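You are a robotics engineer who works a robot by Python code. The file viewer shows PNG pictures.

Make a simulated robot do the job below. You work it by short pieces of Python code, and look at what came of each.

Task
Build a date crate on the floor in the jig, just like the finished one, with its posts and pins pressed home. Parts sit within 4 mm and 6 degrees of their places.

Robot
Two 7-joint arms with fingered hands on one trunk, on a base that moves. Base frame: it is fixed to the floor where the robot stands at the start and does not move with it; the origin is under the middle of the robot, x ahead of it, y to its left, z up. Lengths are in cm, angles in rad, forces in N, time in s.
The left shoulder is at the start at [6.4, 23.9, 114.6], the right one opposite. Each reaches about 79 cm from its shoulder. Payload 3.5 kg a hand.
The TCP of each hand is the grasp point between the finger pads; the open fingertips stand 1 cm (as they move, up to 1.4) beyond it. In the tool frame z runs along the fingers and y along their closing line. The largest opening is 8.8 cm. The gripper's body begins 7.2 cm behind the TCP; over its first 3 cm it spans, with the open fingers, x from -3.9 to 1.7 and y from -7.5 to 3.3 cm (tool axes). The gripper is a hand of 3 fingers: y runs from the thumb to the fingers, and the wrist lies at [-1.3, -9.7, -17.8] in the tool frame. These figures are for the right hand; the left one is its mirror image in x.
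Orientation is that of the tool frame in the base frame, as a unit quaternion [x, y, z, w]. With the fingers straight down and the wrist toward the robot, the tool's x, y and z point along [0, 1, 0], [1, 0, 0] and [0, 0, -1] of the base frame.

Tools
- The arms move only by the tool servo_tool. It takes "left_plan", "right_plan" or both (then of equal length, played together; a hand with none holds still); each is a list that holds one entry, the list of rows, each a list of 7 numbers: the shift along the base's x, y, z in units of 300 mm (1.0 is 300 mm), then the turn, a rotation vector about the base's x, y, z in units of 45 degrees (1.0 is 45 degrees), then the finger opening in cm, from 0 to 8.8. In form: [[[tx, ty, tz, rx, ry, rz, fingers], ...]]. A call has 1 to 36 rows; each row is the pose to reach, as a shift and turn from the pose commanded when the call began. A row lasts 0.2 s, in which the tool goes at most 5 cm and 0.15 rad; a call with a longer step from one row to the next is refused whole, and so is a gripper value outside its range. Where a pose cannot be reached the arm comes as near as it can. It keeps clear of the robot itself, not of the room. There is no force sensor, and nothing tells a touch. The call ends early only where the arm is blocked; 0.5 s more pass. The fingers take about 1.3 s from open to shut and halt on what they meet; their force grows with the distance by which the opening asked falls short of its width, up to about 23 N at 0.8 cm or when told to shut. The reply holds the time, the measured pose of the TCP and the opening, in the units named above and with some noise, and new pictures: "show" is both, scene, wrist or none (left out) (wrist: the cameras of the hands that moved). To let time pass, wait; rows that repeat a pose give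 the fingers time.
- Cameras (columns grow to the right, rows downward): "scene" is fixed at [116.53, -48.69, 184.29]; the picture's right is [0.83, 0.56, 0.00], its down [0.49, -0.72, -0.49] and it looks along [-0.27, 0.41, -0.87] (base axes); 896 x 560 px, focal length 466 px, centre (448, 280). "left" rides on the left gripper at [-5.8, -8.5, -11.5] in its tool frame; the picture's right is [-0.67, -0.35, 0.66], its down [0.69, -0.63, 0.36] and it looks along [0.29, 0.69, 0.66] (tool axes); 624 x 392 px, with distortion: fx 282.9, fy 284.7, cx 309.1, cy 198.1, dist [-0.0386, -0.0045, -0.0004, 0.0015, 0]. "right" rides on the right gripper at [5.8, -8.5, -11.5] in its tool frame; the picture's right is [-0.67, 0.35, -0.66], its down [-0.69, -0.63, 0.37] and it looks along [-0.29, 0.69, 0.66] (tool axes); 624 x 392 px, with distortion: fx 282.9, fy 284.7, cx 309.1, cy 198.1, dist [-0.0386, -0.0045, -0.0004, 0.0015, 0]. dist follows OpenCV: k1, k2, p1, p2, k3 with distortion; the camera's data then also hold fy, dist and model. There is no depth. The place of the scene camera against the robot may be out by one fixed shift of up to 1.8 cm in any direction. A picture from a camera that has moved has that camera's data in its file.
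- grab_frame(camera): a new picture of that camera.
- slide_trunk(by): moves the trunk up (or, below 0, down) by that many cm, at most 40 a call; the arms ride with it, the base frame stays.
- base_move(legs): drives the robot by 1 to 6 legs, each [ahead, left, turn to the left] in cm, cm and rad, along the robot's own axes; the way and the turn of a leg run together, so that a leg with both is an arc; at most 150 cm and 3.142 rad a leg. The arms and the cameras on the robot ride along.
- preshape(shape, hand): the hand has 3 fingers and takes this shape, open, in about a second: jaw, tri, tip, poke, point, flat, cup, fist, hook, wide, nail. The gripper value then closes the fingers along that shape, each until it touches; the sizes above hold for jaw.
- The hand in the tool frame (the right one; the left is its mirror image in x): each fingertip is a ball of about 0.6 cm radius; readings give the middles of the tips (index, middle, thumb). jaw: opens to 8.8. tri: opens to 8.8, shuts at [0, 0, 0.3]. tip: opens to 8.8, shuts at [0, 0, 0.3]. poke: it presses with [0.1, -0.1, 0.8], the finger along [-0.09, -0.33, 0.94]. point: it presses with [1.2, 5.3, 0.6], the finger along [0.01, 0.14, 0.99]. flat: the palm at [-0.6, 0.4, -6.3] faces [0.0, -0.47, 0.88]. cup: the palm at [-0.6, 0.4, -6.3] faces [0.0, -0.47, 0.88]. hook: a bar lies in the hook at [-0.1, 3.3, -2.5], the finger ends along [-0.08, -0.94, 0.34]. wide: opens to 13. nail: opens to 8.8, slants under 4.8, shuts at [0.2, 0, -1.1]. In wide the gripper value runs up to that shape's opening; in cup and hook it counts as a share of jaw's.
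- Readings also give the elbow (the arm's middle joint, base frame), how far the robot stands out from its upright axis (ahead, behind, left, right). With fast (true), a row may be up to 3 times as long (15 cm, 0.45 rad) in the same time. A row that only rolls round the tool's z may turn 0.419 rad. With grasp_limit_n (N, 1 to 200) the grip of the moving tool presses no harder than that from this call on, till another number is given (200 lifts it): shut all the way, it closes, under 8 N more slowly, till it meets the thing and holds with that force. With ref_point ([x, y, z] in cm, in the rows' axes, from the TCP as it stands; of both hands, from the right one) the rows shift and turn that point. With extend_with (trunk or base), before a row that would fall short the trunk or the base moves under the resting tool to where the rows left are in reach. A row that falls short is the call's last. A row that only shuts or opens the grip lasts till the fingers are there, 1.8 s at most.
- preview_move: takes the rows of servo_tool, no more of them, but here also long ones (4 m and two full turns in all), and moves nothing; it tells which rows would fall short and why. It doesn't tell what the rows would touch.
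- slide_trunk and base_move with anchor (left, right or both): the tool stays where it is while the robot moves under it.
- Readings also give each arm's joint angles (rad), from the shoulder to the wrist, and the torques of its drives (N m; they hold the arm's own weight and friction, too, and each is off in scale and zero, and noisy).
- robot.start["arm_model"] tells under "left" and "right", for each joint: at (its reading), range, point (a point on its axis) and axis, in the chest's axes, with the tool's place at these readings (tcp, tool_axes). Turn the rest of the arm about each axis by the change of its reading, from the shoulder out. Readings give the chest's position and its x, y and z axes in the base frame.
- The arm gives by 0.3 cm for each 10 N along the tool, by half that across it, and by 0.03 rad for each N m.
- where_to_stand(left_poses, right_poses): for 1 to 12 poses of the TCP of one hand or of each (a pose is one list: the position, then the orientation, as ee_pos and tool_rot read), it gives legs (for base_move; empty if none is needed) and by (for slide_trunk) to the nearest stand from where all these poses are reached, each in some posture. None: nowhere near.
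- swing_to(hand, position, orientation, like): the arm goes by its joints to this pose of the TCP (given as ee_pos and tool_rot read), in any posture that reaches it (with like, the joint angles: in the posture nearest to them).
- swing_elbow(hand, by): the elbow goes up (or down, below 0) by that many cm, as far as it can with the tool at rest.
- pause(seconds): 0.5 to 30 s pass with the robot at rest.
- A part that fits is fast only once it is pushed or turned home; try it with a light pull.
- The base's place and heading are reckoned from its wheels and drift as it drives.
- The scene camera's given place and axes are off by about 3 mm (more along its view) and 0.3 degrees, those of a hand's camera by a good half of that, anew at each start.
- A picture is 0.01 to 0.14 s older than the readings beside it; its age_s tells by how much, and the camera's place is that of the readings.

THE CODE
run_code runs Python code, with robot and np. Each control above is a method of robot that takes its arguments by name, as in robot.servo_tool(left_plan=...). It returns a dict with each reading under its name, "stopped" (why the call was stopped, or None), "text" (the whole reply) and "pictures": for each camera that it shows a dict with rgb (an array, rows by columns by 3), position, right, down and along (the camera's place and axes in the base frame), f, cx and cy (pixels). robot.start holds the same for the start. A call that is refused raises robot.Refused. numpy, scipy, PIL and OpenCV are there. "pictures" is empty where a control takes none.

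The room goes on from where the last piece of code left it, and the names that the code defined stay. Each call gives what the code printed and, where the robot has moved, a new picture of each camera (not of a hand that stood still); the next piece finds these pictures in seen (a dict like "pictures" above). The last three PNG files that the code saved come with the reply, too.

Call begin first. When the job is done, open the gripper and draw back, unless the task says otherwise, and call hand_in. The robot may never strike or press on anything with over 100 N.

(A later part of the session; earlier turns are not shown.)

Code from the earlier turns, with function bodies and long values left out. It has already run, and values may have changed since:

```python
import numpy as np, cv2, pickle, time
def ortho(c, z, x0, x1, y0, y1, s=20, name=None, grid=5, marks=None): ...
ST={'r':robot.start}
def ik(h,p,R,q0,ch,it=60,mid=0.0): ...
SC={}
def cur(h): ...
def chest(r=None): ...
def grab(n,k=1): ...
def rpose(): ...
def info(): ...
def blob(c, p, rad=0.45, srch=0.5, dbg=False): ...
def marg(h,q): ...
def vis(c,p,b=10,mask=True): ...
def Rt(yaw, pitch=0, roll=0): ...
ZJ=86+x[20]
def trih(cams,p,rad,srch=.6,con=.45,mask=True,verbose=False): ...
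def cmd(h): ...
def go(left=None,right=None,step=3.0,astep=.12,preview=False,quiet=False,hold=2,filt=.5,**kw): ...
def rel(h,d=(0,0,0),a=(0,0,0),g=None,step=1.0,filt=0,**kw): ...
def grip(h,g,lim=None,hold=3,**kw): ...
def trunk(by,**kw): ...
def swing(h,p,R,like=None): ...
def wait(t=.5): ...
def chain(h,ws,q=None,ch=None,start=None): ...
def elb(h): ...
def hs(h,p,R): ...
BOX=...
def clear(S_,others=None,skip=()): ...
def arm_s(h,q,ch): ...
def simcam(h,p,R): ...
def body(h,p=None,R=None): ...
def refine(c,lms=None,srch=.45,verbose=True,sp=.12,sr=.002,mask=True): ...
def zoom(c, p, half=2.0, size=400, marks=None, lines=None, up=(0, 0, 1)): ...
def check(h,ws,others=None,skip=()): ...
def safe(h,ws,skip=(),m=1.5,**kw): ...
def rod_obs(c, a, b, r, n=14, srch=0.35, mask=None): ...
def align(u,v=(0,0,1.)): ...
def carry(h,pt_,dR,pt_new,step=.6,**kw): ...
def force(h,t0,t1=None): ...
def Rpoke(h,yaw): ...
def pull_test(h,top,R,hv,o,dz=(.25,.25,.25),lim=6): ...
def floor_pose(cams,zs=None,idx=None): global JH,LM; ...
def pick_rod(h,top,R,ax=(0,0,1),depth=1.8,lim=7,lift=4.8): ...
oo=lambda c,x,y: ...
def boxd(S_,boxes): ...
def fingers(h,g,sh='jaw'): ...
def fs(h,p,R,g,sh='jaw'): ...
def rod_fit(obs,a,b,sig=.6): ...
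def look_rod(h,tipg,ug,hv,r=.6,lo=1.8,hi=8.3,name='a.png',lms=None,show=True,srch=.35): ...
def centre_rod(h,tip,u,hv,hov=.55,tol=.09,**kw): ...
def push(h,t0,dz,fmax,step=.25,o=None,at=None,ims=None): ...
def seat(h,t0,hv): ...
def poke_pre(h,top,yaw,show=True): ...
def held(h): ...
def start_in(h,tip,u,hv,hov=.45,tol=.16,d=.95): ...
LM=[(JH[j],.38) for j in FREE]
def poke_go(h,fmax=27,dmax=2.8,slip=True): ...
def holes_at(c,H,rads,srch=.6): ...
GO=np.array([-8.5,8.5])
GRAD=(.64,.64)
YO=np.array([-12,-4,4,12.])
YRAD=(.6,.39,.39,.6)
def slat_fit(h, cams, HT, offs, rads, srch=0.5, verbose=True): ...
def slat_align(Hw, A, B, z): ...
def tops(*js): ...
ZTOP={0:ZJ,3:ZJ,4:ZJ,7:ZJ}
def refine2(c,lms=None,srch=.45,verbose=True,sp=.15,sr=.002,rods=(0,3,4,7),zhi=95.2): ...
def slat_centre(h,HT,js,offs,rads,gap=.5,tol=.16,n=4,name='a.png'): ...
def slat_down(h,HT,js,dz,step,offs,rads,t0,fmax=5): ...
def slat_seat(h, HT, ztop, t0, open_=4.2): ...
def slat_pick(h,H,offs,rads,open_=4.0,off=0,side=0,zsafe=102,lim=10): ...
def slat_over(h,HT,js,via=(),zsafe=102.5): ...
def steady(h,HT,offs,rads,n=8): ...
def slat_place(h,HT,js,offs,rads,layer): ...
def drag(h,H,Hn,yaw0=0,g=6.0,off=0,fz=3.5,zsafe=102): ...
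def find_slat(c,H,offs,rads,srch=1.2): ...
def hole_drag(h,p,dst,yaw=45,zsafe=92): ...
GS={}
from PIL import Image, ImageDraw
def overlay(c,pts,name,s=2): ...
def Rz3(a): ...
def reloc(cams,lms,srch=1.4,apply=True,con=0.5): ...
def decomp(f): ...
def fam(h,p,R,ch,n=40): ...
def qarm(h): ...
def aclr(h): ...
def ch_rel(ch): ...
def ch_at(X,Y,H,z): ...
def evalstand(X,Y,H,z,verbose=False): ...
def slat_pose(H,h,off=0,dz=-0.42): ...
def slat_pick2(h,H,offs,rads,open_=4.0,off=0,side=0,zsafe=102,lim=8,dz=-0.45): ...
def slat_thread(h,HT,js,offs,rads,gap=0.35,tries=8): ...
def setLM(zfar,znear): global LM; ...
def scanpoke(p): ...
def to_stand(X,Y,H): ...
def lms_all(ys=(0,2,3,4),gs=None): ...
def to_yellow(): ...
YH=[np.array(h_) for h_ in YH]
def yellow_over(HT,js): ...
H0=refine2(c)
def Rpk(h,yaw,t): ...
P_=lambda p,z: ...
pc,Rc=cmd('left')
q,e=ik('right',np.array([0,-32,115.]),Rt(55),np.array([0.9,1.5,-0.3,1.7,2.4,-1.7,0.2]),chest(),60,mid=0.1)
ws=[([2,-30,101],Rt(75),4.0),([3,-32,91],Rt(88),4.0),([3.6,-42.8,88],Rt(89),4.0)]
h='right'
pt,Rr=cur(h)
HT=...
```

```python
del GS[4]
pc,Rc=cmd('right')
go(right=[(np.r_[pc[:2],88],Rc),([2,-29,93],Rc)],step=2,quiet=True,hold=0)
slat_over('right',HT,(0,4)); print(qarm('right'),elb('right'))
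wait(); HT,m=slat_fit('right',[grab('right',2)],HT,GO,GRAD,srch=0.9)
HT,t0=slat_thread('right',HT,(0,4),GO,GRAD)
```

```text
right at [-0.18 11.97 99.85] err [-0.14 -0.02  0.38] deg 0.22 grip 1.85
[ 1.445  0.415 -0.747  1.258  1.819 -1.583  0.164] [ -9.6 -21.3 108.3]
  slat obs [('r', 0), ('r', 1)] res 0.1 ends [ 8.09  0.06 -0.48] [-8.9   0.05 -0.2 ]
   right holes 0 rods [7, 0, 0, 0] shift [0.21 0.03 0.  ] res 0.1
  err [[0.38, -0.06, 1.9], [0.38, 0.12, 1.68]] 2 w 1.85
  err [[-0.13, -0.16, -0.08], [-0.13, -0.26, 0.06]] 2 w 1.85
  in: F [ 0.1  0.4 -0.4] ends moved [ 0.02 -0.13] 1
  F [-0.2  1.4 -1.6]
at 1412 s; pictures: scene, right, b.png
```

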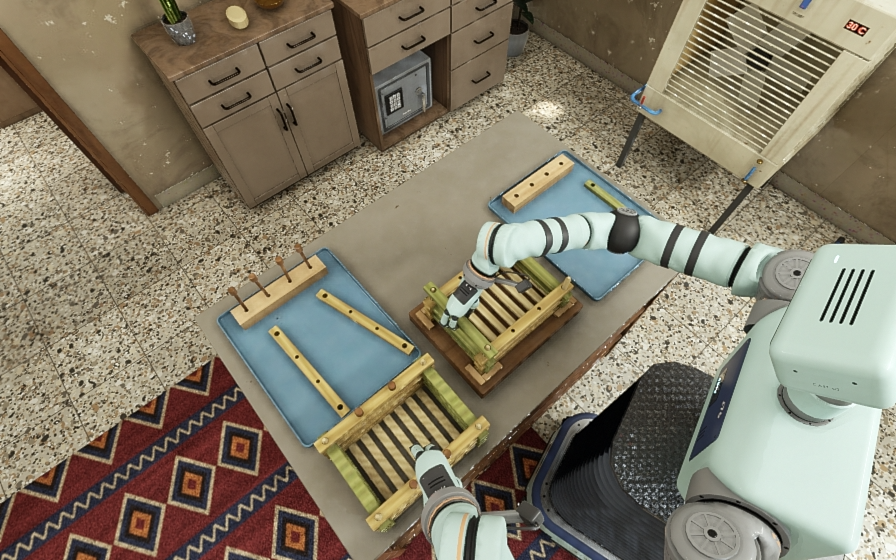

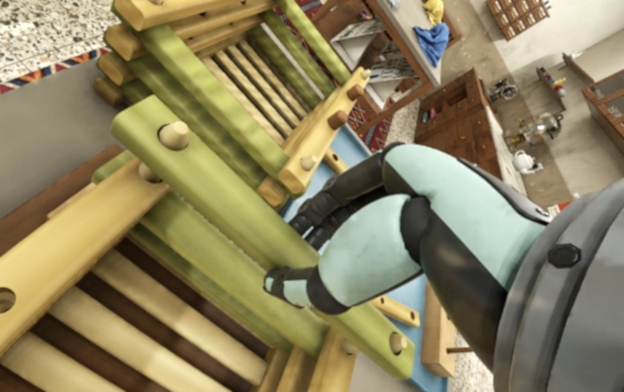

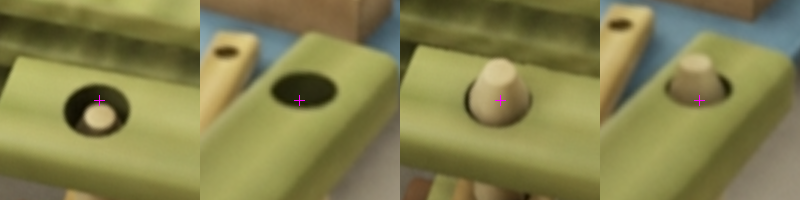

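```python
print(elb('right'),aclr('right'))
ok=slat_seat('right',HT,ZJ+8.0,t0); print(ok); assert ok
wait()
for j in (0,4): ZTOP[j]=ZJ+8.0
c=grab('right'); Image.fromarray(c['rgb']).save('a.png')
ws=[([2,-30,102],Rt(85),4.0),([3,-32,91],Rt(88),4.0),([2.3,-48.2,87],Rt(90),4.0)]
chain('right',ws); safe('right',ws,skip=('chest',),quiet=True); print(qarm('right'),elb('right'))
```

```text
[-10.3 -21.5 105.8] 4.531866516759962
   left 0.72 F [ 0.  -0.1 -0.9]   left 0.46 F [-0.3 -1.4 -0.8]   left 0.16 F [ 0.2  0.2 -0.3]   left -0.03 F [-0.6  1.3 -3.4]
right grip 4.13 [[0.43, 2.69, 0.35], [-0.9, 2.72, 0.3], [0.01, -2.84, 0.36]]
True
[  2. -30. 102.] e 0.00 m 0.35 [ 0.66  1.48 -0.17  1.76  2.51 -1.68 -0.24] elb [-20. -55. 111.] wr [  2. -40. 120.]
[  3. -32.  91.] e 0.00 m 0.41 [ 0.46  1.29 -0.13  1.67  2.33 -1.65 -0.48] elb [-21. -54. 104.] wr [  4. -42. 109.]
[  2.3 -48.2  87. ] e 0.00 m 0.35 [ 0.23  1.29  0.11  1.27  2.51 -1.95 -0.86] elb [-25. -56. 104.] wr [  4. -58. 105.]
[ 0.335  1.292  0.002  1.164  2.534 -1.97  -0.894] [-24.9 -54.  105.2]
at 1426 s; pictures: scene, right, a.png
```

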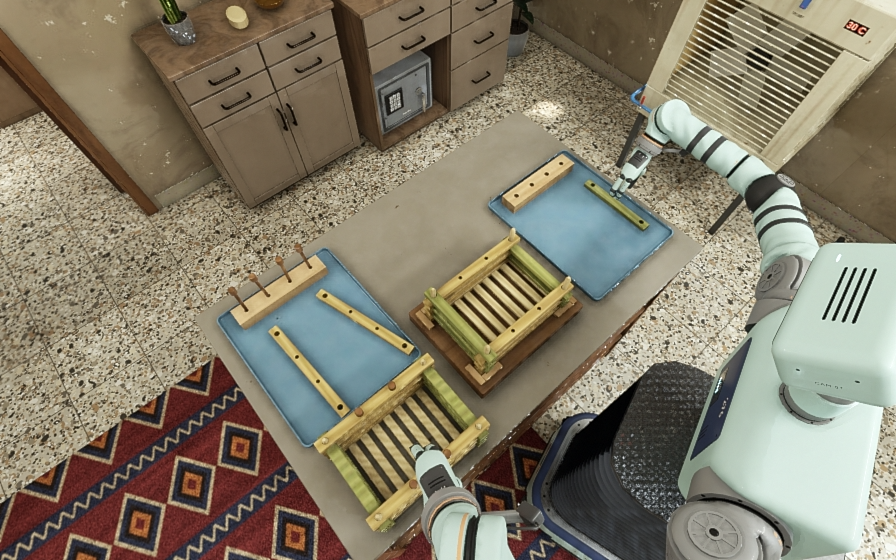

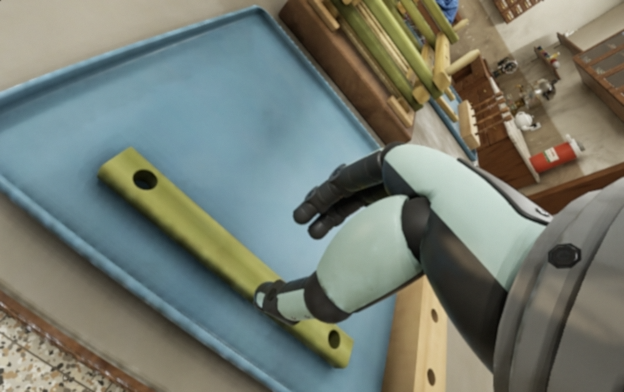

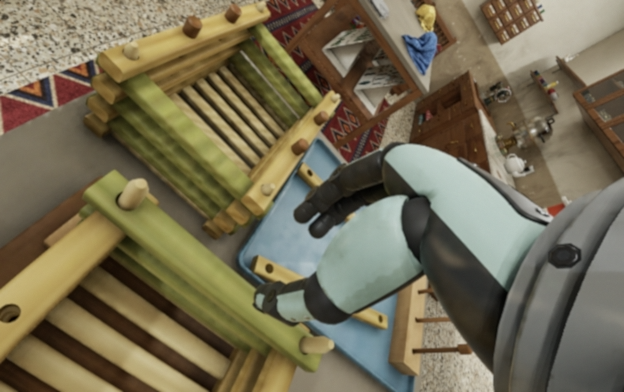

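```python
try:
    HT=slat_pick2('right',GS[5],GO,GRAD,open_=4.0,zsafe=87)
except AssertionError as e:
    print('assert',e); raise
del GS[5]
pc,Rc=cmd('right')
go(right=[(np.r_[pc[:2],87],Rc),([2,-29,93],Rc)],step=2,quiet=True,hold=0)
slat_over('right',HT,(3,7)); print(qarm('right'),elb('right'))
wait(); HT,m=slat_fit('right',[grab('right',2)],HT,GO,GRAD,srch=0.9)
HT,t0=slat_thread('right',HT,(3,7),GO,GRAD)
```

```text
elbow [-25.3 -54.2 104.2] clear at pick 11.6 q4 1.22
  seen [0, 1] [[0.02, 0.22], [0.01, 0.32]]
right at [  2.26 -48.13  81.6 ] err [ 0.07 -0.05 -0.05] deg 0.26 grip 4.01
  F [-0.   0.5 -0.4] elbow [-25.2 -52.8 101.8]
right grip 2.94 [[0.43, 1.98, 0.32], [-0.81, 2.15, 0.25], [0.05, -2.11, 0.28]]
right grip 2.05 [[0.55, 1.56, 0.32], [-0.96, 1.6, 0.33], [0.02, -1.67, 0.15]]
  slat obs [('r', 0), ('r', 1)] res 0.1 ends [ 8.4   0.03 -0.49] [-8.6  -0.12 -0.62]
right at [ -0.11 -11.8   99.64] err [0.04 0.15 0.12] deg 0.21 grip 1.92
[ 1.049  1.035 -0.51   1.796  2.162 -1.674  0.084] [-13.1 -42.5 106.9]
  slat obs [('r', 0), ('r', 1)] res 0.1 ends [ 8.29  0.02 -0.45] [-8.71  0.09 -0.44]
   right holes 2 rods [0, 8, 0, 2] shift [ 0.04 -0.12  0.03] res 0.2
  err [[0.19, 0.02, 1.77], [0.19, 0.23, 1.61]] 2 w 1.92
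  err [[0.0, 0.21, -0.18], [-0.0, 0.02, -0.03]] 2 w 1.92
  in: F [ 0.2  0.8 -1.3] ends moved [-0.1  -0.35] 2
  F [-0.1 -0.  -0.7]
at 1449 s; pictures: scene, right, b.png
```

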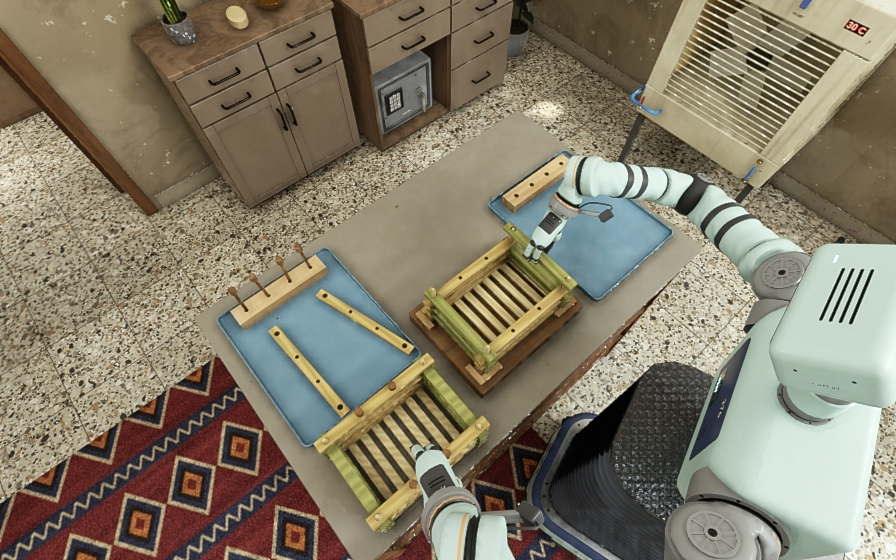

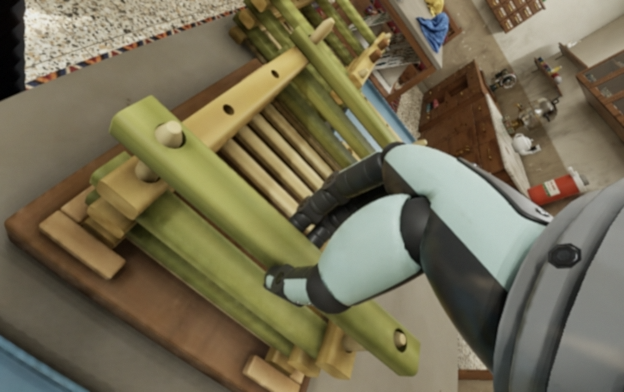

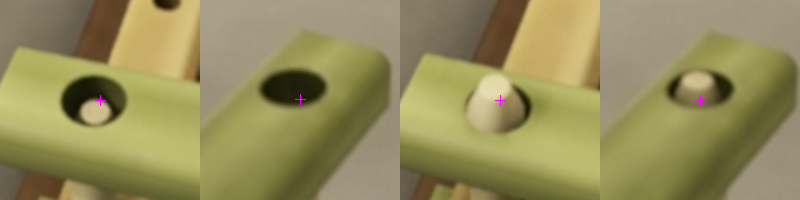

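```python
ok=slat_seat('right',HT,ZJ+8.0,t0); print(ok); assert ok
wait()
for j in (3,7): ZTOP[j]=ZJ+8.0
go(right=[([-4,-30,112],Rt(50))],left=[([-10,20,113.6],Rt(-13))],quiet=True); wait()
cl=grab('left',3); cr=grab('right',3)
for p_,r_ in LM: print(p_, trih([cl,cr],p_,r_))
Image.fromarray(cl['rgb']).save('a.png'); Image.fromarray(cr['rgb']).save('b.png')
go(right=[([-5,-34,114],Rt(48))],quiet=True)
to_yellow()
trunk(-2.3); info()
cl=grab('left',3)
x=reloc([cl],lms_all(ys=(0,)),srch=1.6)
cl=grab('left',3)
x=reloc([cl],lms_all(ys=(0,)),srch=0.5); info()
```

```text
left 0.75 F [ 0.8  0.6 -1.2]   left 0.64 F [-1.2 -0.   0.4]   left 0.44 F [-1.9 -2.7  1.5]   left 0.16 F [-1.7 -1.   1.2]   left 0.02 F [-0.6 -0.9 -1.1]   left -0.02 F [ 0.7 -0.3 -4.1]
right grip 4.01 [[0.53, 2.66, 0.3], [-1.0, 2.76, 0.3], [-0.07, -2.65, 0.27]]
True
[-8.474  4.04  92.045] [-8.491  4.082 92.007]
[-8.507 -3.96  92.045] [-8.496 -3.908 92.039]
[ 8.526  3.97  92.045] [ 8.505  4.06  92.031]
[ 8.493 -4.03  92.045] [ 8.52  -3.939 92.037]
robot at X -59.4 Y -7.9 heading 16.9
robot at X -59.3 Y 27.4 heading 17.1
robot at X -59.0 Y 27.8 heading -32.9
robot at X -54.8 Y 26.4 heading -32.8
robot at X -54.8 Y 26.4 heading -32.8
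chest [-53.665  24.551 111.27 ] trunk [-18.5, 26.9] out [54.5, 23.9, 50.7, 61.4]
left [ -5.675  12.252 111.58 ] y [ 0.461 -0.887  0.004] z [ 0.003 -0.003 -1.   ] elbow [ -6.254  49.249 119.29 ] q [1.71, 1.314, -0.944, 1.984, 2.047, -1.566, 1.087] grip 4.03 jaw
right [-43.69  -26.962 111.65 ] y [ 1.    -0.028  0.001] z [ 0.001 -0.006 -1.   ] elbow [-75.933 -23.724 114.05 ] q [-0.023, 1.648, 0.833, 1.974, 2.468, -1.765, 0.529] grip 4.08 jaw
left [-8.5  4.  92. ] [-0.  0.]
left [-8.5 -4.  92. ] [ 0.2 -0.2]
left [ 8.5  4.  92. ] [-0.3  0.1]
left [ 8.5 -4.  92. ] [-0.1  0. ]
fit [0.32  1.221] 0.7449443207166474 n 4
left [-8.5  4.  92. ] [-0.  0.]
left [-8.5 -4.  92. ] [ 0.2 -0.2]
left [ 8.5  4.  92. ] [-0.3  0.1]
left [ 8.5 -4.  92. ] [-0.1  0. ]
fit [-0.  0.] -0.0004984167841158472 n 4
robot at X -54.8 Y 25.9 heading -33.6
chest [-53.676  24.03  111.27 ] trunk [-18.5, 26.9] out [54.5, 23.9, 50.7, 61.4]
left [ -5.85   11.108 111.58 ] y [ 0.45  -0.893  0.004] z [ 0.003 -0.003 -1.   ] elbow [ -5.949  48.109 119.29 ] q [1.71, 1.314, -0.944, 1.984, 2.047, -1.566, 1.087] grip 4.03 jaw
right [-44.371 -27.609 111.65 ] y [ 0.999 -0.041  0.001] z [ 0.    -0.006 -1.   ] elbow [-76.57  -23.952 114.05 ] q [-0.023, 1.648, 0.833, 1.974, 2.468, -1.765, 0.529] grip 4.08 jaw
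at 1473 s; pictures: scene, right, left, a.png, b.png
```

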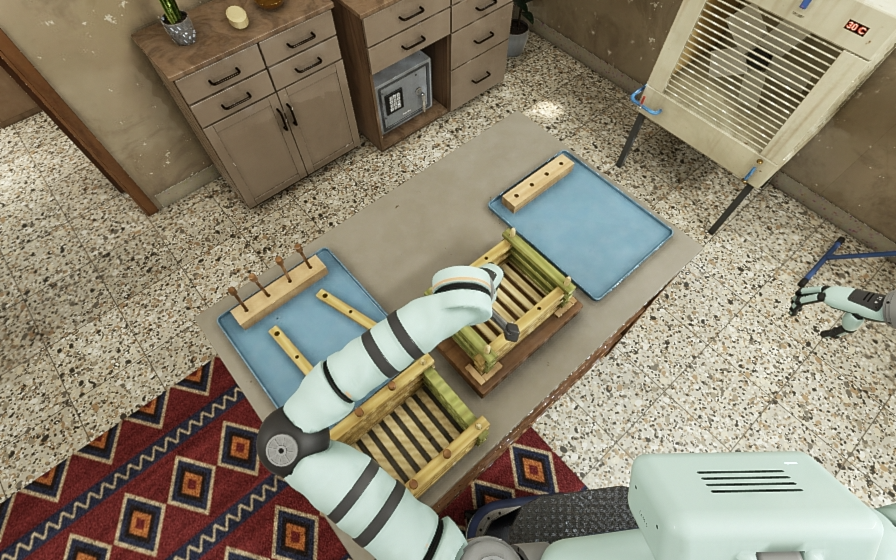

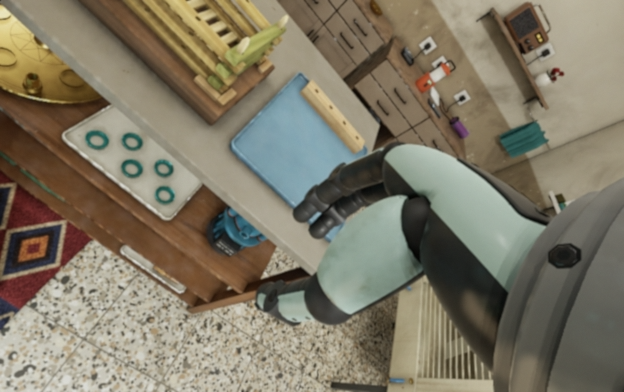

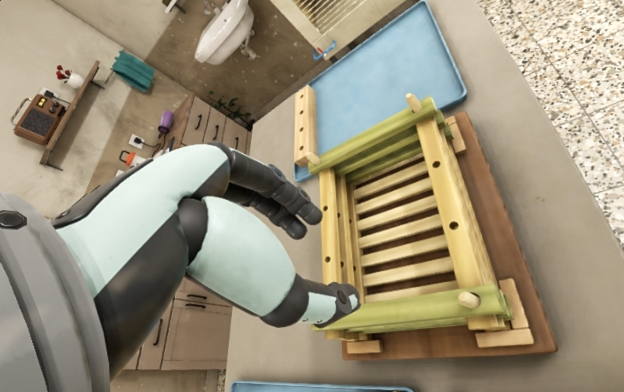

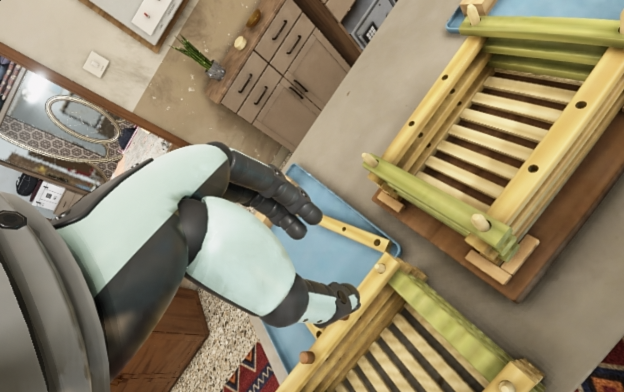

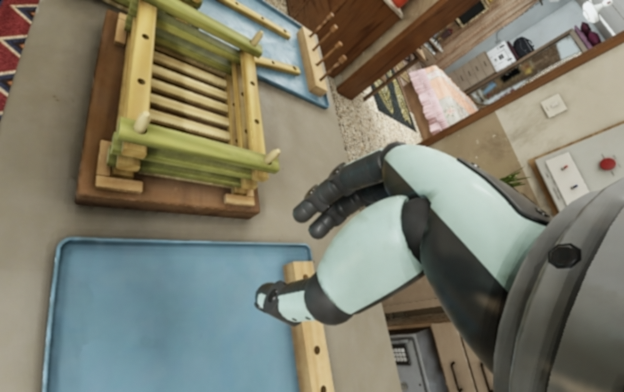

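```python
BOX['chest']=[-100,-40,-10,60,0,160]
HT=slat_pick2('left',YH[0],YO,YRAD,open_=4.0,off=0,zsafe=103)
print(HT,qarm('left'))
```

```text
elbow [ -6.6  52.1 105.2] clear at pick 3.5 q4 1.22
  seen [0, 1, 3] [[0.14, -0.11], [0.11, -0.11], [-0.01, -0.05]]
left at [18.69 25.3  81.76] err [-0.07 -0.04  0.12] deg 0.52 grip 4.03
  F [-0.7  0.4  1.1] elbow [ -6.9  51.4 102.9]
left grip 2.86 [[-0.48, 2.1, 0.37], [0.89, 2.13, 0.3], [-0.05, -2.12, 0.32]]
left grip 1.89 [[-0.57, 1.45, 0.28], [0.95, 1.57, 0.22], [0.06, -1.61, 0.31]]
  slat obs [('l', 0), ('l', 1), ('l', 3)] res 0.3 ends [-11.74  -0.47  -2.04] [12.01 -0.01  1.38]
[[-11.739  -0.473  -2.044]
 [ -3.823  -0.317  -0.904]
 [  4.094  -0.161   0.237]
 [ 12.011  -0.005   1.377]] [ 0.967  1.204 -0.777  1.218  1.946 -1.005 -0.415]
at 1485 s; pictures: scene, left
```

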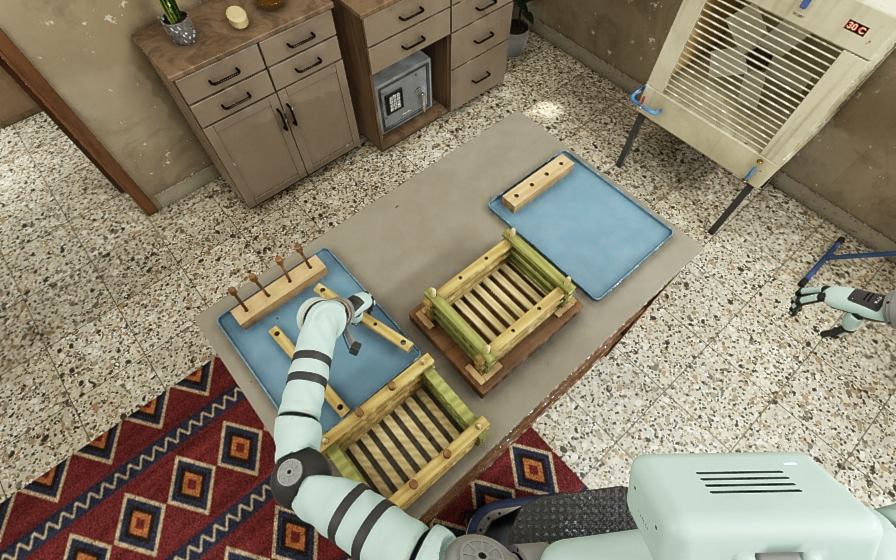

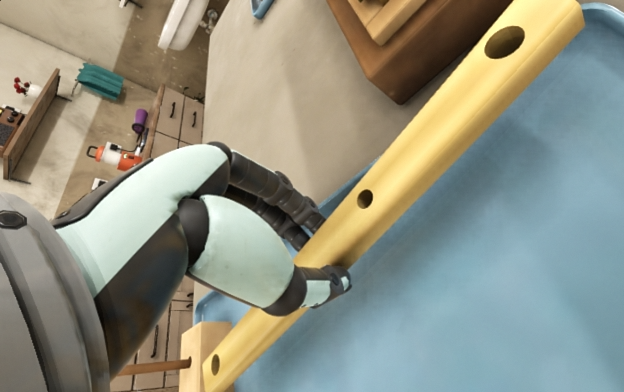

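```python
HT=yellow_over(HT,(7,4))
HT,t0=slat_thread('left',HT,(7,4),YO,YRAD); print(elb('left'))
```

```text
left at [ 8.67 -0.05 99.7 ] err [-0.08  0.06 -0.02] deg 0.14 grip 1.91
[ 1.826  0.6   -1.353  1.033  1.7   -1.962  1.988] [ -7.5  26.8 115.6]
  slat obs [('l', 0), ('l', 1), ('l', 3)] res 0.9 ends [-11.62  -0.66  -1.88] [12.16  0.23  1.26]
   left holes 2 rods [0, 0, 0, 0] shift [ 0.11 -0.04 -0.05] res 0.3
  err [[-0.16, 0.18, 1.42], [0.35, 0.17, 1.7]] 3 w 1.9
  err [[0.24, -0.14, 0.13], [-0.28, -0.14, -0.02]] 3 w 1.9
  err [[0.03, -0.02, 0.19], [-0.35, -0.02, 0.22]] 3 w 1.9
  err [[0.02, 0.05, -0.08], [0.05, 0.05, -0.07]] 3 w 1.9
  in: F [ 2.2 -0.6 -1.6] ends moved [ 0.11 -0.24] 3
  F [-0.  -0.1  0.1]
[ -7.2  26.9 113.3]
at 1502 s; pictures: scene, left, b.png
```

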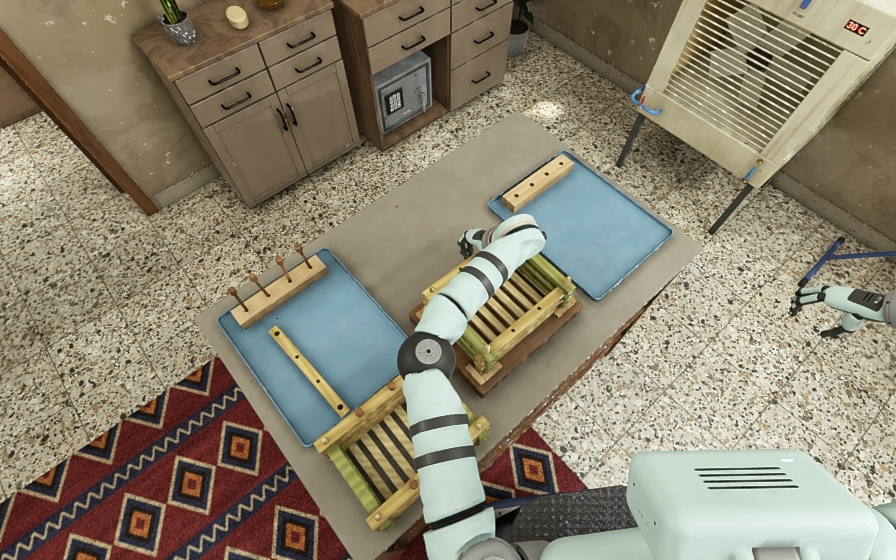

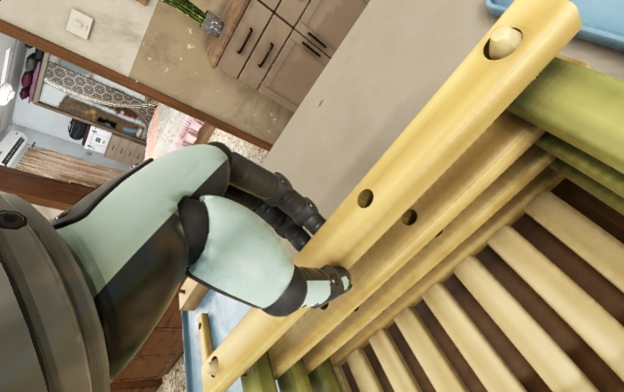

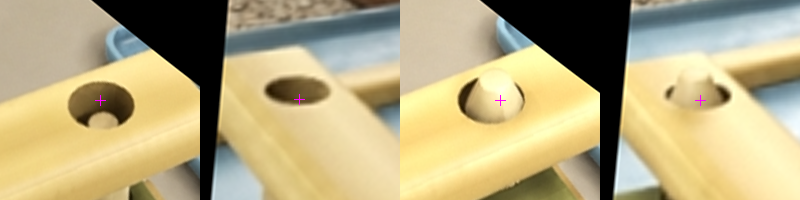

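```python
ok=slat_seat('left',HT,ZJ+9.6,t0); print(ok); assert ok
wait()
for j in (7,4): ZTOP[j]=ZJ+9.6
setLM(ZJ+9.6,ZJ+6.4)
c=grab('left',2); Image.fromarray(c['rgb']).save('a.png')
for p_,r_ in LM:
    b=blob(c,p_,r_,0.5) if vis(c,p_) else None
    print(p_, None if b is None else (b['p']-p_).round(2))
go(left=[([15,20,103],Rt(-50,0,8))],step=3,quiet=True,hold=0)
HT=slat_pick2('left',YH[4]+[0,0.1,0],YO,YRAD,open_=4.2,off=0,zsafe=102)
print(HT,qarm('left'))
```

```text
left 0.38 F [ 0.9  0.4 -0.4]   left 0.28 F [ 0.2 -0.2 -0.1]   left 0.07 F [ 0.3  0.1 -0.2]   left -0.13 F [ 0.8  1.2 -5.1]
left grip 4.09 [[-0.49, 2.59, 0.43], [0.93, 2.7, 0.32], [-0.01, -2.84, 0.25]]
True
[-8.474  4.04  92.045] None
[-8.507 -3.96  92.045] None
[ 8.526  3.97  95.245] None
[ 8.493 -4.03  95.245] [-0.16 -0.04  0.  ]
  elbow [-10.2  59.2 108.5] clear at pick 5.8 q4 1.03
  seen [0, 1, 3] [[-0.26, -0.36], [-0.32, 0.03], [-0.46, 0.83]]
left at [17.2  42.05 81.64] err [ 0.13 -0.01  0.  ] deg 0.27 grip 4.1
  F [-0.4  0.1  0.1] elbow [-10.5  59.  105.6]
left grip 2.94 [[-0.53, 2.0, 0.3], [0.85, 2.08, 0.3], [0.11, -2.04, 0.28]]
left grip 1.87 [[-0.51, 1.48, 0.38], [1.0, 1.44, 0.27], [-0.03, -1.71, 0.34]]
  slat obs [('l', 0), ('l', 1), ('l', 3)] res 0.2 ends [-11.64  -0.16  -1.9 ] [12.17 -0.27  1.06]
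[[-11.644  -0.158  -1.899]
 [ -3.705  -0.194  -0.913]
 [  4.234  -0.23    0.073]
 [ 12.173  -0.266   1.059]] [ 0.703  1.482 -0.714  1.122  2.592 -1.196 -1.094]
at 1524 s; pictures: scene, left, a.png
```

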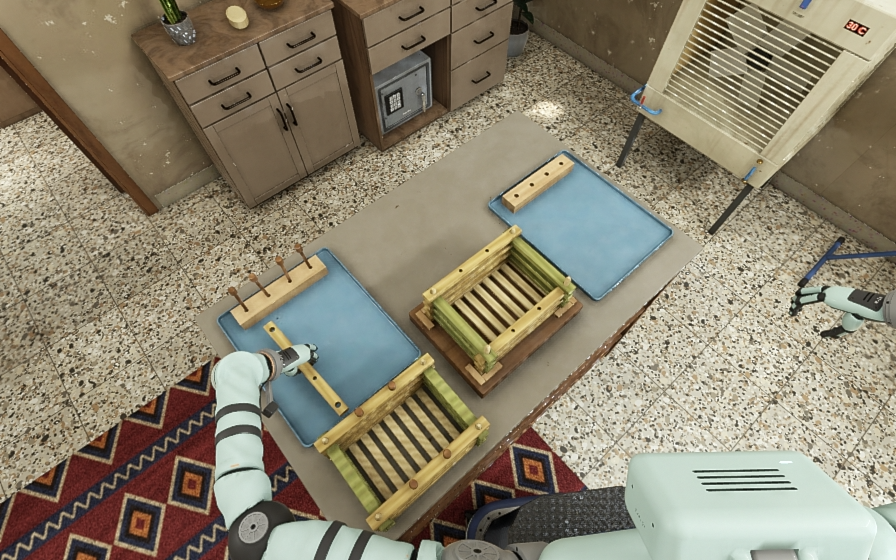

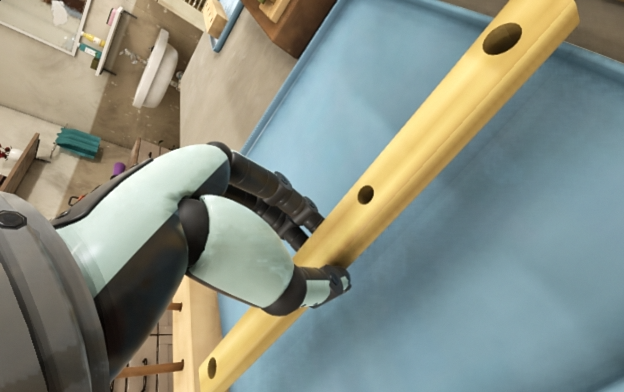

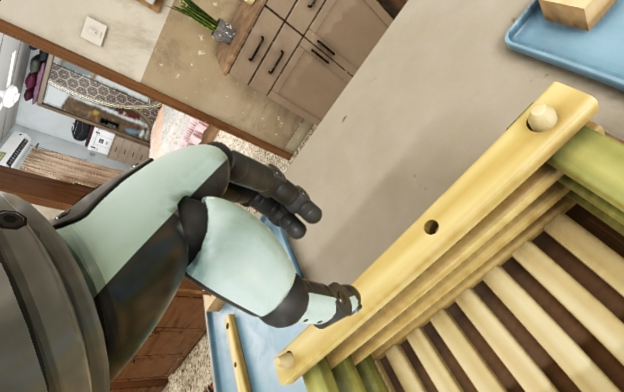

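```python
HT=yellow_over(HT,(3,0))
HT,t0=slat_thread('left',HT,(3,0),YO,YRAD); print(elb('left'))
```

```text
left at [-8.14  0.07 99.39] err [ 0.13  0.25 -0.23] deg 0.14 grip 1.89
[ 1.97   0.628 -1.503  1.628  2.046 -2.171  2.667] [ -8.2  27.5 120.2]
  slat obs [('l', 0), ('l', 1), ('l', 3)] res 1.1 ends [-11.95   0.06  -1.66] [11.9  -0.61  0.94]
   left holes 3 rods [0, 0, 0, 0] shift [0.13 0.07 0.03] res 0.1
  err [[0.4, 0.03, 1.18], [-0.03, 0.03, 1.53]] 3 w 1.87
  err [[-0.29, -0.09, 0.43], [-0.1, -0.1, -0.18]] 3 w 1.86
  err [[-0.08, -0.04, 0.15], [-0.02, -0.04, 0.07]] 3 w 1.86
  in: F [-0.5  0.3  0.5] ends moved [0.03 0.05] 3
  F [ 2.7 -0.1 -1.7]
[ -8.2  26.4 118. ]
at 1541 s; pictures: scene, left, b.png
```

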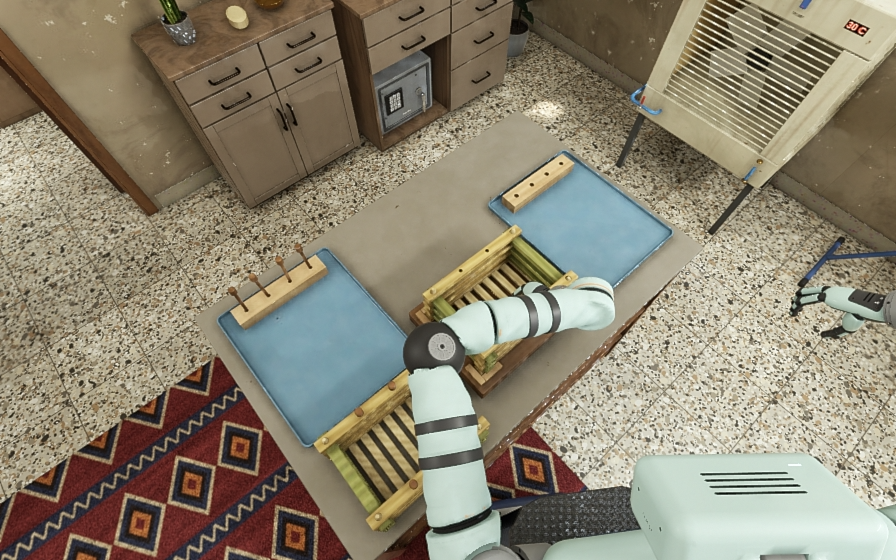

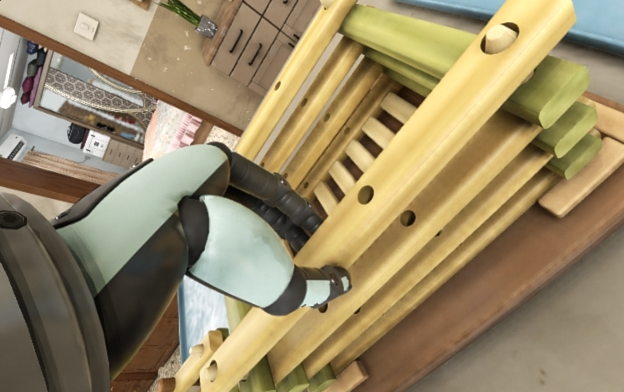

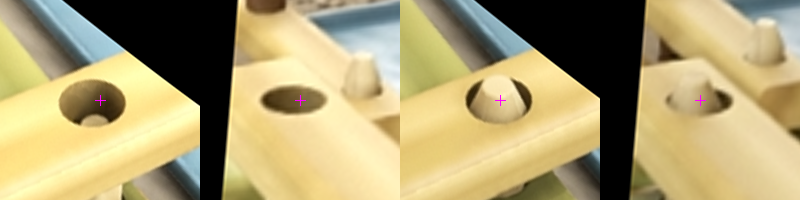

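```python
ok=slat_seat('left',HT,ZJ+9.6,t0); print(ok); assert ok
wait()
for j in (3,0): ZTOP[j]=ZJ+9.6
setLM(ZJ+9.6,ZJ+9.6)
rel('left',(0,0,6),step=2,filt=0.5,quiet=True); wait()
c=grab('left',2)
for p_,r_ in LM:
    b=blob(c,p_,r_,0.5) if vis(c,p_) else None
    print(p_, None if b is None else ((b['p']-p_).round(2),b['d']))
for f in (pick_rod,held,look_rod,carry,start_in,push,seat,grip,rel,force): decomp(f)
```

```text
left 0.51 F [-1.2 -1.1  0.6]   left 0.40 F [-0.1 -0.4 -0.6]   left 0.17 F [-1.5  0.2  0.7]   left 0.01 F [-0.2  0.3 -1. ]   left -0.10 F [-0.1  1.  -5.5]
left grip 4.14 [[-0.56, 2.65, 0.43], [0.88, 2.74, 0.38], [-0.03, -2.83, 0.26]]
True
[-8.474  4.04  95.245] (array([-0.04, -0.14,  0.  ]), np.float32(0.89781034))
[-8.507 -3.96  95.245] (array([ 0.  , -0.15,  0.  ]), np.float32(0.90214235))
[ 8.526  3.97  95.245] (array([ 0.03, -0.  ,  0.  ]), np.float32(0.85807824))
[ 8.493 -4.03  95.245] (array([ 0.09, -0.03,  0.  ]), np.float32(0.85988516))
### pick_rod (h, top, R, ax=(0, 0, 1), depth=1.8, lim=7, lift=4.8)
ax=np.array(ax,float); ax=(ax/=np.linalg.norm(ax)); ()(*1,**True|('step', 'quiet')); go(*(),**{}|{h,[((top-(ax*depth)),R)]}|{'step',1}); grip(h,1.8,hold=1); grip(h,0,lim=lim,hold=8); RET None
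### held (h)
ft=np.array(ST['r'][(h+'_fingertips')]); w=(ft[(:2,1)].mean()-ft[(2, 1)]); print(('   held %.2f'%w),ft[(:,:2)].round(2).tolist()); IF_TRUE (w>1.3) ->248; RAISE; RET None
### look_rod (h, tipg, ug, hv, r=0.6, lo=1.8, hi=8.3, name='a.png', lms=None, show=True, srch=0.35)
IF_FALSE (h=='right') ->20; goto 22; o='right'; H1=refine(grab(h,2),lms,verbose=False); O1=refine(grab(o,2),lms,verbose=False); FOR range(2):; it=item; a=(tipg+(ug*lo)); b=(tipg+(ug*hi)); ob=(rod_obs(H1,a,b,r,mask=MASKC[h],srch=srch)+rod_obs(O1,a,b,r,mask=MASKC[o],srch=srch)); A=rod_fit(ob,a,b)#0; B=#1; res=#2; ug=((B-A)/np.linalg.norm((B-A))); tipg=(A+((ug*(tipg[2]-A[2]))/ug[2])); srch=0.25; ENDFOR; FOR (H1,O1):; FOR it:; c=item; FOR ob:; YIELD None(<fn>()); ENDFOR; sum; c=[]; None(c,it,('res %.2f'%np.median(np.abs(res))),'off',(tipg-hv).round(2),'tilt',np.degrees(ug[:2]).round(1)); IF_FALSE show ->840; FOR (O1,H1):; FOR it:; c=item; YIELD zoom(c,(((hv+tipg)/2)+(0, 0, 0.8)),(1.8, 2.8),420,marks=[hv,tipg])[0]; ENDFOR; c=c; tile([],name,2); RET (tipg,ug,H1,O1); 'left'; c=print; c=?
### carry (h, pt_, dR, pt_new, step=0.6, **kw)
p=cmd(h)#0; R=#1; RET {}|{h,[((np.array(pt_new)+(dR@(p-pt_))),(dR@R))]}(*0.03,**0|('step', 'astep', 'filt')|kw)
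### start_in (h, tip, u, hv, hov=0.45, tol=0.16, d=0.95)
carry(h,tip,align(u),(hv+[0,0,hov]),quiet=True); wait(); FOR range(5):; k=item; tip=look_rod(h,(hv+[0,0,hov]),up,hv)#0; u=#1; H1=#2; O1=#3; e=((tip-hv)*(1, 1, 0)); IF_FALSE (np.linalg.norm(e)<tol) ->248; goto 306; rel(h,(-e*0.7),quiet=True); wait(); ENDFOR; RET None; t0=tq(h); rel(h,np.r_[((-e[:2]*0.6),-d)],step=0.35,hold=1); print(force(h,t0),ST['r'][(h+'_fingertips')]); look_rod(h,(hv+[0,0,(hov-d)]),up,hv,lo=2.2,name='b.png'); RET t0
### push (h, t0, dz, fmax, step=0.25, o=None, at=None, ims=None)
n=int(round((dz/step))); FOR range(n):; k=item; rel(h,(0,0,-step),step=(step/2),quiet=True); F=force(h,t0); print(('  z %.2f'%cur(h)[0][2]),'F',F); IF_TRUE (F[2]<-fmax) ->220; RET ((k+1)*step); ENDFOR; RET (n*step)
### seat (h, t0, hv)
IF_FALSE (h=='right') ->18; goto 20; o='right'; push(h,t0,1.75,4.5); tip=look_rod(h,(hv+(0, 0, -1.3)),up,hv,lo=2.2,show=False)#0; u=#1; H1=#2; O1=#3; a=zoom(O1,(hv+(0, 0, 0.5)),(1.5, 1.5),300,marks=[hv])[0]; grip(h,0,lim=13,hold=2); dz=push(h,t0,1.0,13); rel(h,(0, 0, 0.7),step=0.25,quiet=True); grip(h,3.0,hold=2); sync(h); rel(h,(0, 0, 5.5),step=1,filt=0.5,quiet=True); wait(); tip=look_rod(h,(hv+(0, 0, -1.3)),up,hv,lo=2.2,hi=10.5,show=False)#0; u=#1; H1=#2; O1=#3; top=(tip+(u*12.12)); tile([a,zoom(O1,(hv+(0, 0, 0.5)),(1.5, 1.5),300,marks=[hv])[0],zoom(O1,top,1.5,300,marks=[top])[0],zoom(H1,top,1.5,300,marks=[top])[0]],'a.png',4); RET top
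### grip (h, g, lim=None, hold=3, **kw)
IF_FALSE lim ->24; kw['grasp_limit_n']=lim; r={}|{h,[(None,None,g)]}(*0,**True|('hold', 'filt', 'quiet')|kw); print(h,'grip',r[(h+'_grip_width')],r[(h+'_fingertips')]); RET r
### rel (h, d=(0, 0, 0), a=(0, 0, 0), g=None, step=1.0, filt=0, **kw)
p=cmd(h)#0; R=#1; RET ()(*step,**filt|('step', 'filt')|kw)
### force (h, t0, t1=None)
pp=fk(h,ST['r'][(h+'_joint angles')],chest(),True)#0; RR=#1; ps=#2; As=#3; J=np.cross(As,((pp-ps)/100)); IF_NOT_NONE t1 ->160; goto 162; d=(t1-t0); w=np.array((1, 1, 1, 1, 3, 3, 3.0)); RET np.linalg.lstsq((J*w[(:,None)]),(d*w),rcond=None)[0].round(1)
at 1551 s; pictures: scene, left
```

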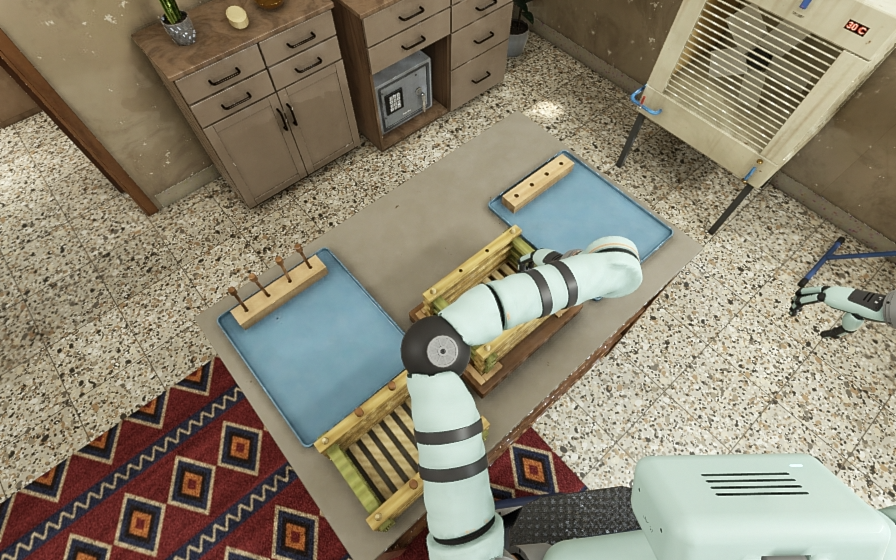

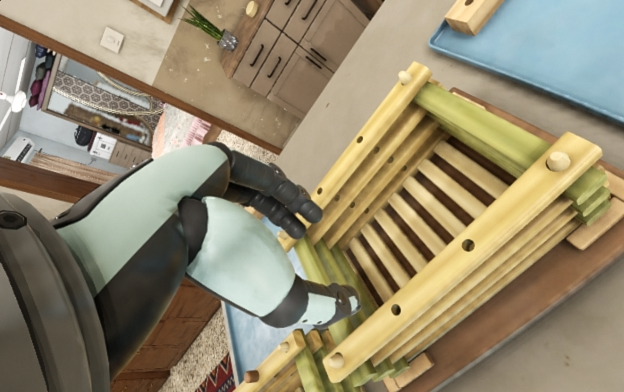

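```python
print(SC['position'] if 'position' in SC else SC)
BOX['crate']=[-10,10,-13.6,13.6,0,96.6]
def best_pose(ch,p,pitches=(0,),yaws=(-30,-15,0,15),h='left',q0s=([1.3,1.2,-0.9,0.8,1.6,-1.6,1.0],[0.6,1.5,-0.2,0.8,1.6,-1.6,1.0])):
    out=[]
    for pi in pitches:
      for yaw in yaws:
        for q0 in q0s:
            R=Rt(yaw,pi); q,e=ik(h,np.array(p,float),R,np.array(q0),ch,50,mid=0.1)
            if e<0.1: out.append((min(marg(h,q),q[3]),yaw,pi,q))
    return max(out,key=lambda o:o[0]) if out else None
print(Rt(0,10)[:,2])
for X,H in ((-54,-45),(-53.5,-60),(-52,-70),(-50.5,-80),(-48.5,-90)):
    for Y in (30,40):
        for z in (108,):
            ch=ch_at(X,Y,H,z); s=''
            for p in ([38.2,27.3,91],[38.2,45.3,91],[38.2,45.3,97]):
                b=best_pose(ch,p)
                s+=' | '+('--' if b is None else 'm%.2f yaw%d q2 %.2f q4 %.2f'%(b[0],b[1],b[3][1],b[3][3]))
            print(X,Y,H,z,s)
```

```text
[-28.679  40.499 183.558]
[-0.174  0.    -0.985]
-54 30 -45 108  | -- | -- | --
-54 40 -45 108  | -- | -- | --
-53.5 30 -60 108  | m0.55 yaw0 q2 1.52 q4 0.59 | m0.26 yaw15 q2 1.61 q4 0.29 | --
-53.5 40 -60 108  | -- | m0.56 yaw15 q2 1.61 q4 0.60 | m0.49 yaw15 q2 1.64 q4 0.53
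-52 30 -70 108  | m0.74 yaw15 q2 1.83 q4 0.80 | m0.44 yaw15 q2 1.53 q4 0.47 | m0.30 yaw15 q2 1.63 q4 0.34
-52 40 -70 108  | m0.67 yaw0 q2 1.65 q4 0.71 | m0.69 yaw15 q2 1.63 q4 0.73 | m0.63 yaw15 q2 1.67 q4 0.66
-50.5 30 -80 108  | m0.65 yaw-15 q2 1.36 q4 0.78 | m0.45 yaw15 q2 1.31 q4 0.48 | m0.33 yaw15 q2 1.42 q4 0.37
-50.5 40 -80 108  | m0.77 yaw0 q2 1.62 q4 0.82 | m0.58 yaw-15 q2 1.31 q4 0.61 | m0.57 yaw0 q2 1.36 q4 0.71
-48.5 30 -90 108  | m0.53 yaw-30 q2 1.18 q4 0.63 | m0.35 yaw15 q2 1.15 q4 0.41 | m0.16 yaw15 q2 1.30 q4 0.20
-48.5 40 -90 108  | m0.62 yaw-30 q2 1.26 q4 0.77 | m0.44 yaw-15 q2 1.11 q4 0.62 | m0.40 yaw15 q2 1.15 q4 0.81
at 1551 s; pictures: none, as the robot has not moved
```

```python
tg=[np.array(p,float) for p in ([-31,26,10],[-54,3,10],[-23,30,20],[-23,0,20],[-30,45,10],[-75,10,10])]
for yaw,pi in ((30,25),(45,25),(45,35),(60,30),(30,40)):
    sc=simcam('right',np.array([-42,-24,110.]),Rt(yaw,pi)); print(yaw,pi,[vis(sc,p) for p in tg],check('right',[([-42,-24,110.],Rt(yaw,pi))],body('left'),skip=('chest',)))
```

```text
30 25 [True, True, True, True, True, True] (np.float64(17.815340930507084), np.float64(27.85543609813616), np.float64(0.03265374647095509), np.float64(0.000733318776202059))
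45 25 [True, True, True, True, True, True] (np.float64(17.570722938880397), np.float64(27.512644463158487), np.float64(0.029999999999999805), np.float64(2.862399811121579))
45 35 [True, True, True, True, True, True] (np.float64(16.116912101370055), np.float64(24.42559923225643), np.float64(0.029999999999999805), np.float64(1.2978594810648274))
60 30 [True, True, True, True, True, True] (np.float64(16.845558800675764), np.float64(25.821384122770944), np.float64(0.029999999999999805), np.float64(3.603062419178719))
30 40 [True, True, False, True, False, True] (np.float64(15.669353883099221), np.float64(22.99775489543738), np.float64(0.029999999999999805), np.float64(1.2158817424165624))
at 1551 s; pictures: none, as the robot has not moved
```

```python
safe('right',[([-42,-24,108.],Rt(20,22))],skip=('chest',),quiet=True); wait()
cr=grab('right',2); print(qarm('right'))
decomp(ortho)
X0,Y0_,H0_=rpose()
circ=[np.array([X0+29*np.cos(a),Y0_+29*np.sin(a),12]) for a in np.linspace(0,6.28,40)]
im=overlay(cr,[p for p in circ if vis(cr,p,mask=False)]+[np.array([-23,y,z]) for y in range(-10,56,6) for z in (0,80)],'a.png')
ortho(cr,12,-90,-10,-10,60,s=10,name='b.png',grid=10)
```

```text
[-0.129  2.133  0.565  1.908  2.714 -1.595  0.075]
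### ortho (c, z, x0, x1, y0, y1, s=20, name=None, grid=5, marks=None)
xs=(x1-((np.arange(int(((x1-x0)*s)))+0.5)/s)); ys=(y1-((np.arange(int(((y1-y0)*s)))+0.5)/s)); X=np.meshgrid(xs,ys,indexing='ij')#0; Y=#1; uv=proj(c,np.stack([X,Y,np.full_like(X,z)],-1)).astype(np.float32); a=cv2.remap(c['rgb'],uv[(Ellipsis, 0)],uv[(Ellipsis, 1)],cv2.INTER_CUBIC); IF_NOT_NONE name ->512; IF_FALSE (grid==0) ->512; RET a; im=Image.fromarray(a); d=ImageDraw.Draw(im); IF_FALSE grid ->1046; FOR np.arange((np.ceil((x0/grid))*grid),x1,grid):; x=item; r=((x1-x)*s); d.line([0,r,10,r],fill=(255, 0, 0)); d.text((12,(r-5)),('%g'%x),fill=(255, 0, 0)); ENDFOR; FOR np.arange((np.ceil((y0/grid))*grid),y1,grid):; y=item; r=((y1-y)*s); d.line([r,0,r,10],fill=(255, 0, 0)); d.text(((r-5),12),('%g'%y),fill=(255, 0, 0)); ENDFOR; IF_NONE marks ->1210; FOR marks:; m=item; X=((y1-m[1])*s); Y=((x1-m[0])*s); d.line([(X-5),Y,(X+5),Y],fill=(255, 0, 255)); d.line([X,(Y-5),X,(Y+5)],fill=(255, 0, 255)); ENDFOR; IF_FALSE name ->1258; im.save(name); RET im
at 1553 s; pictures: scene, right, a.png, b.png
```

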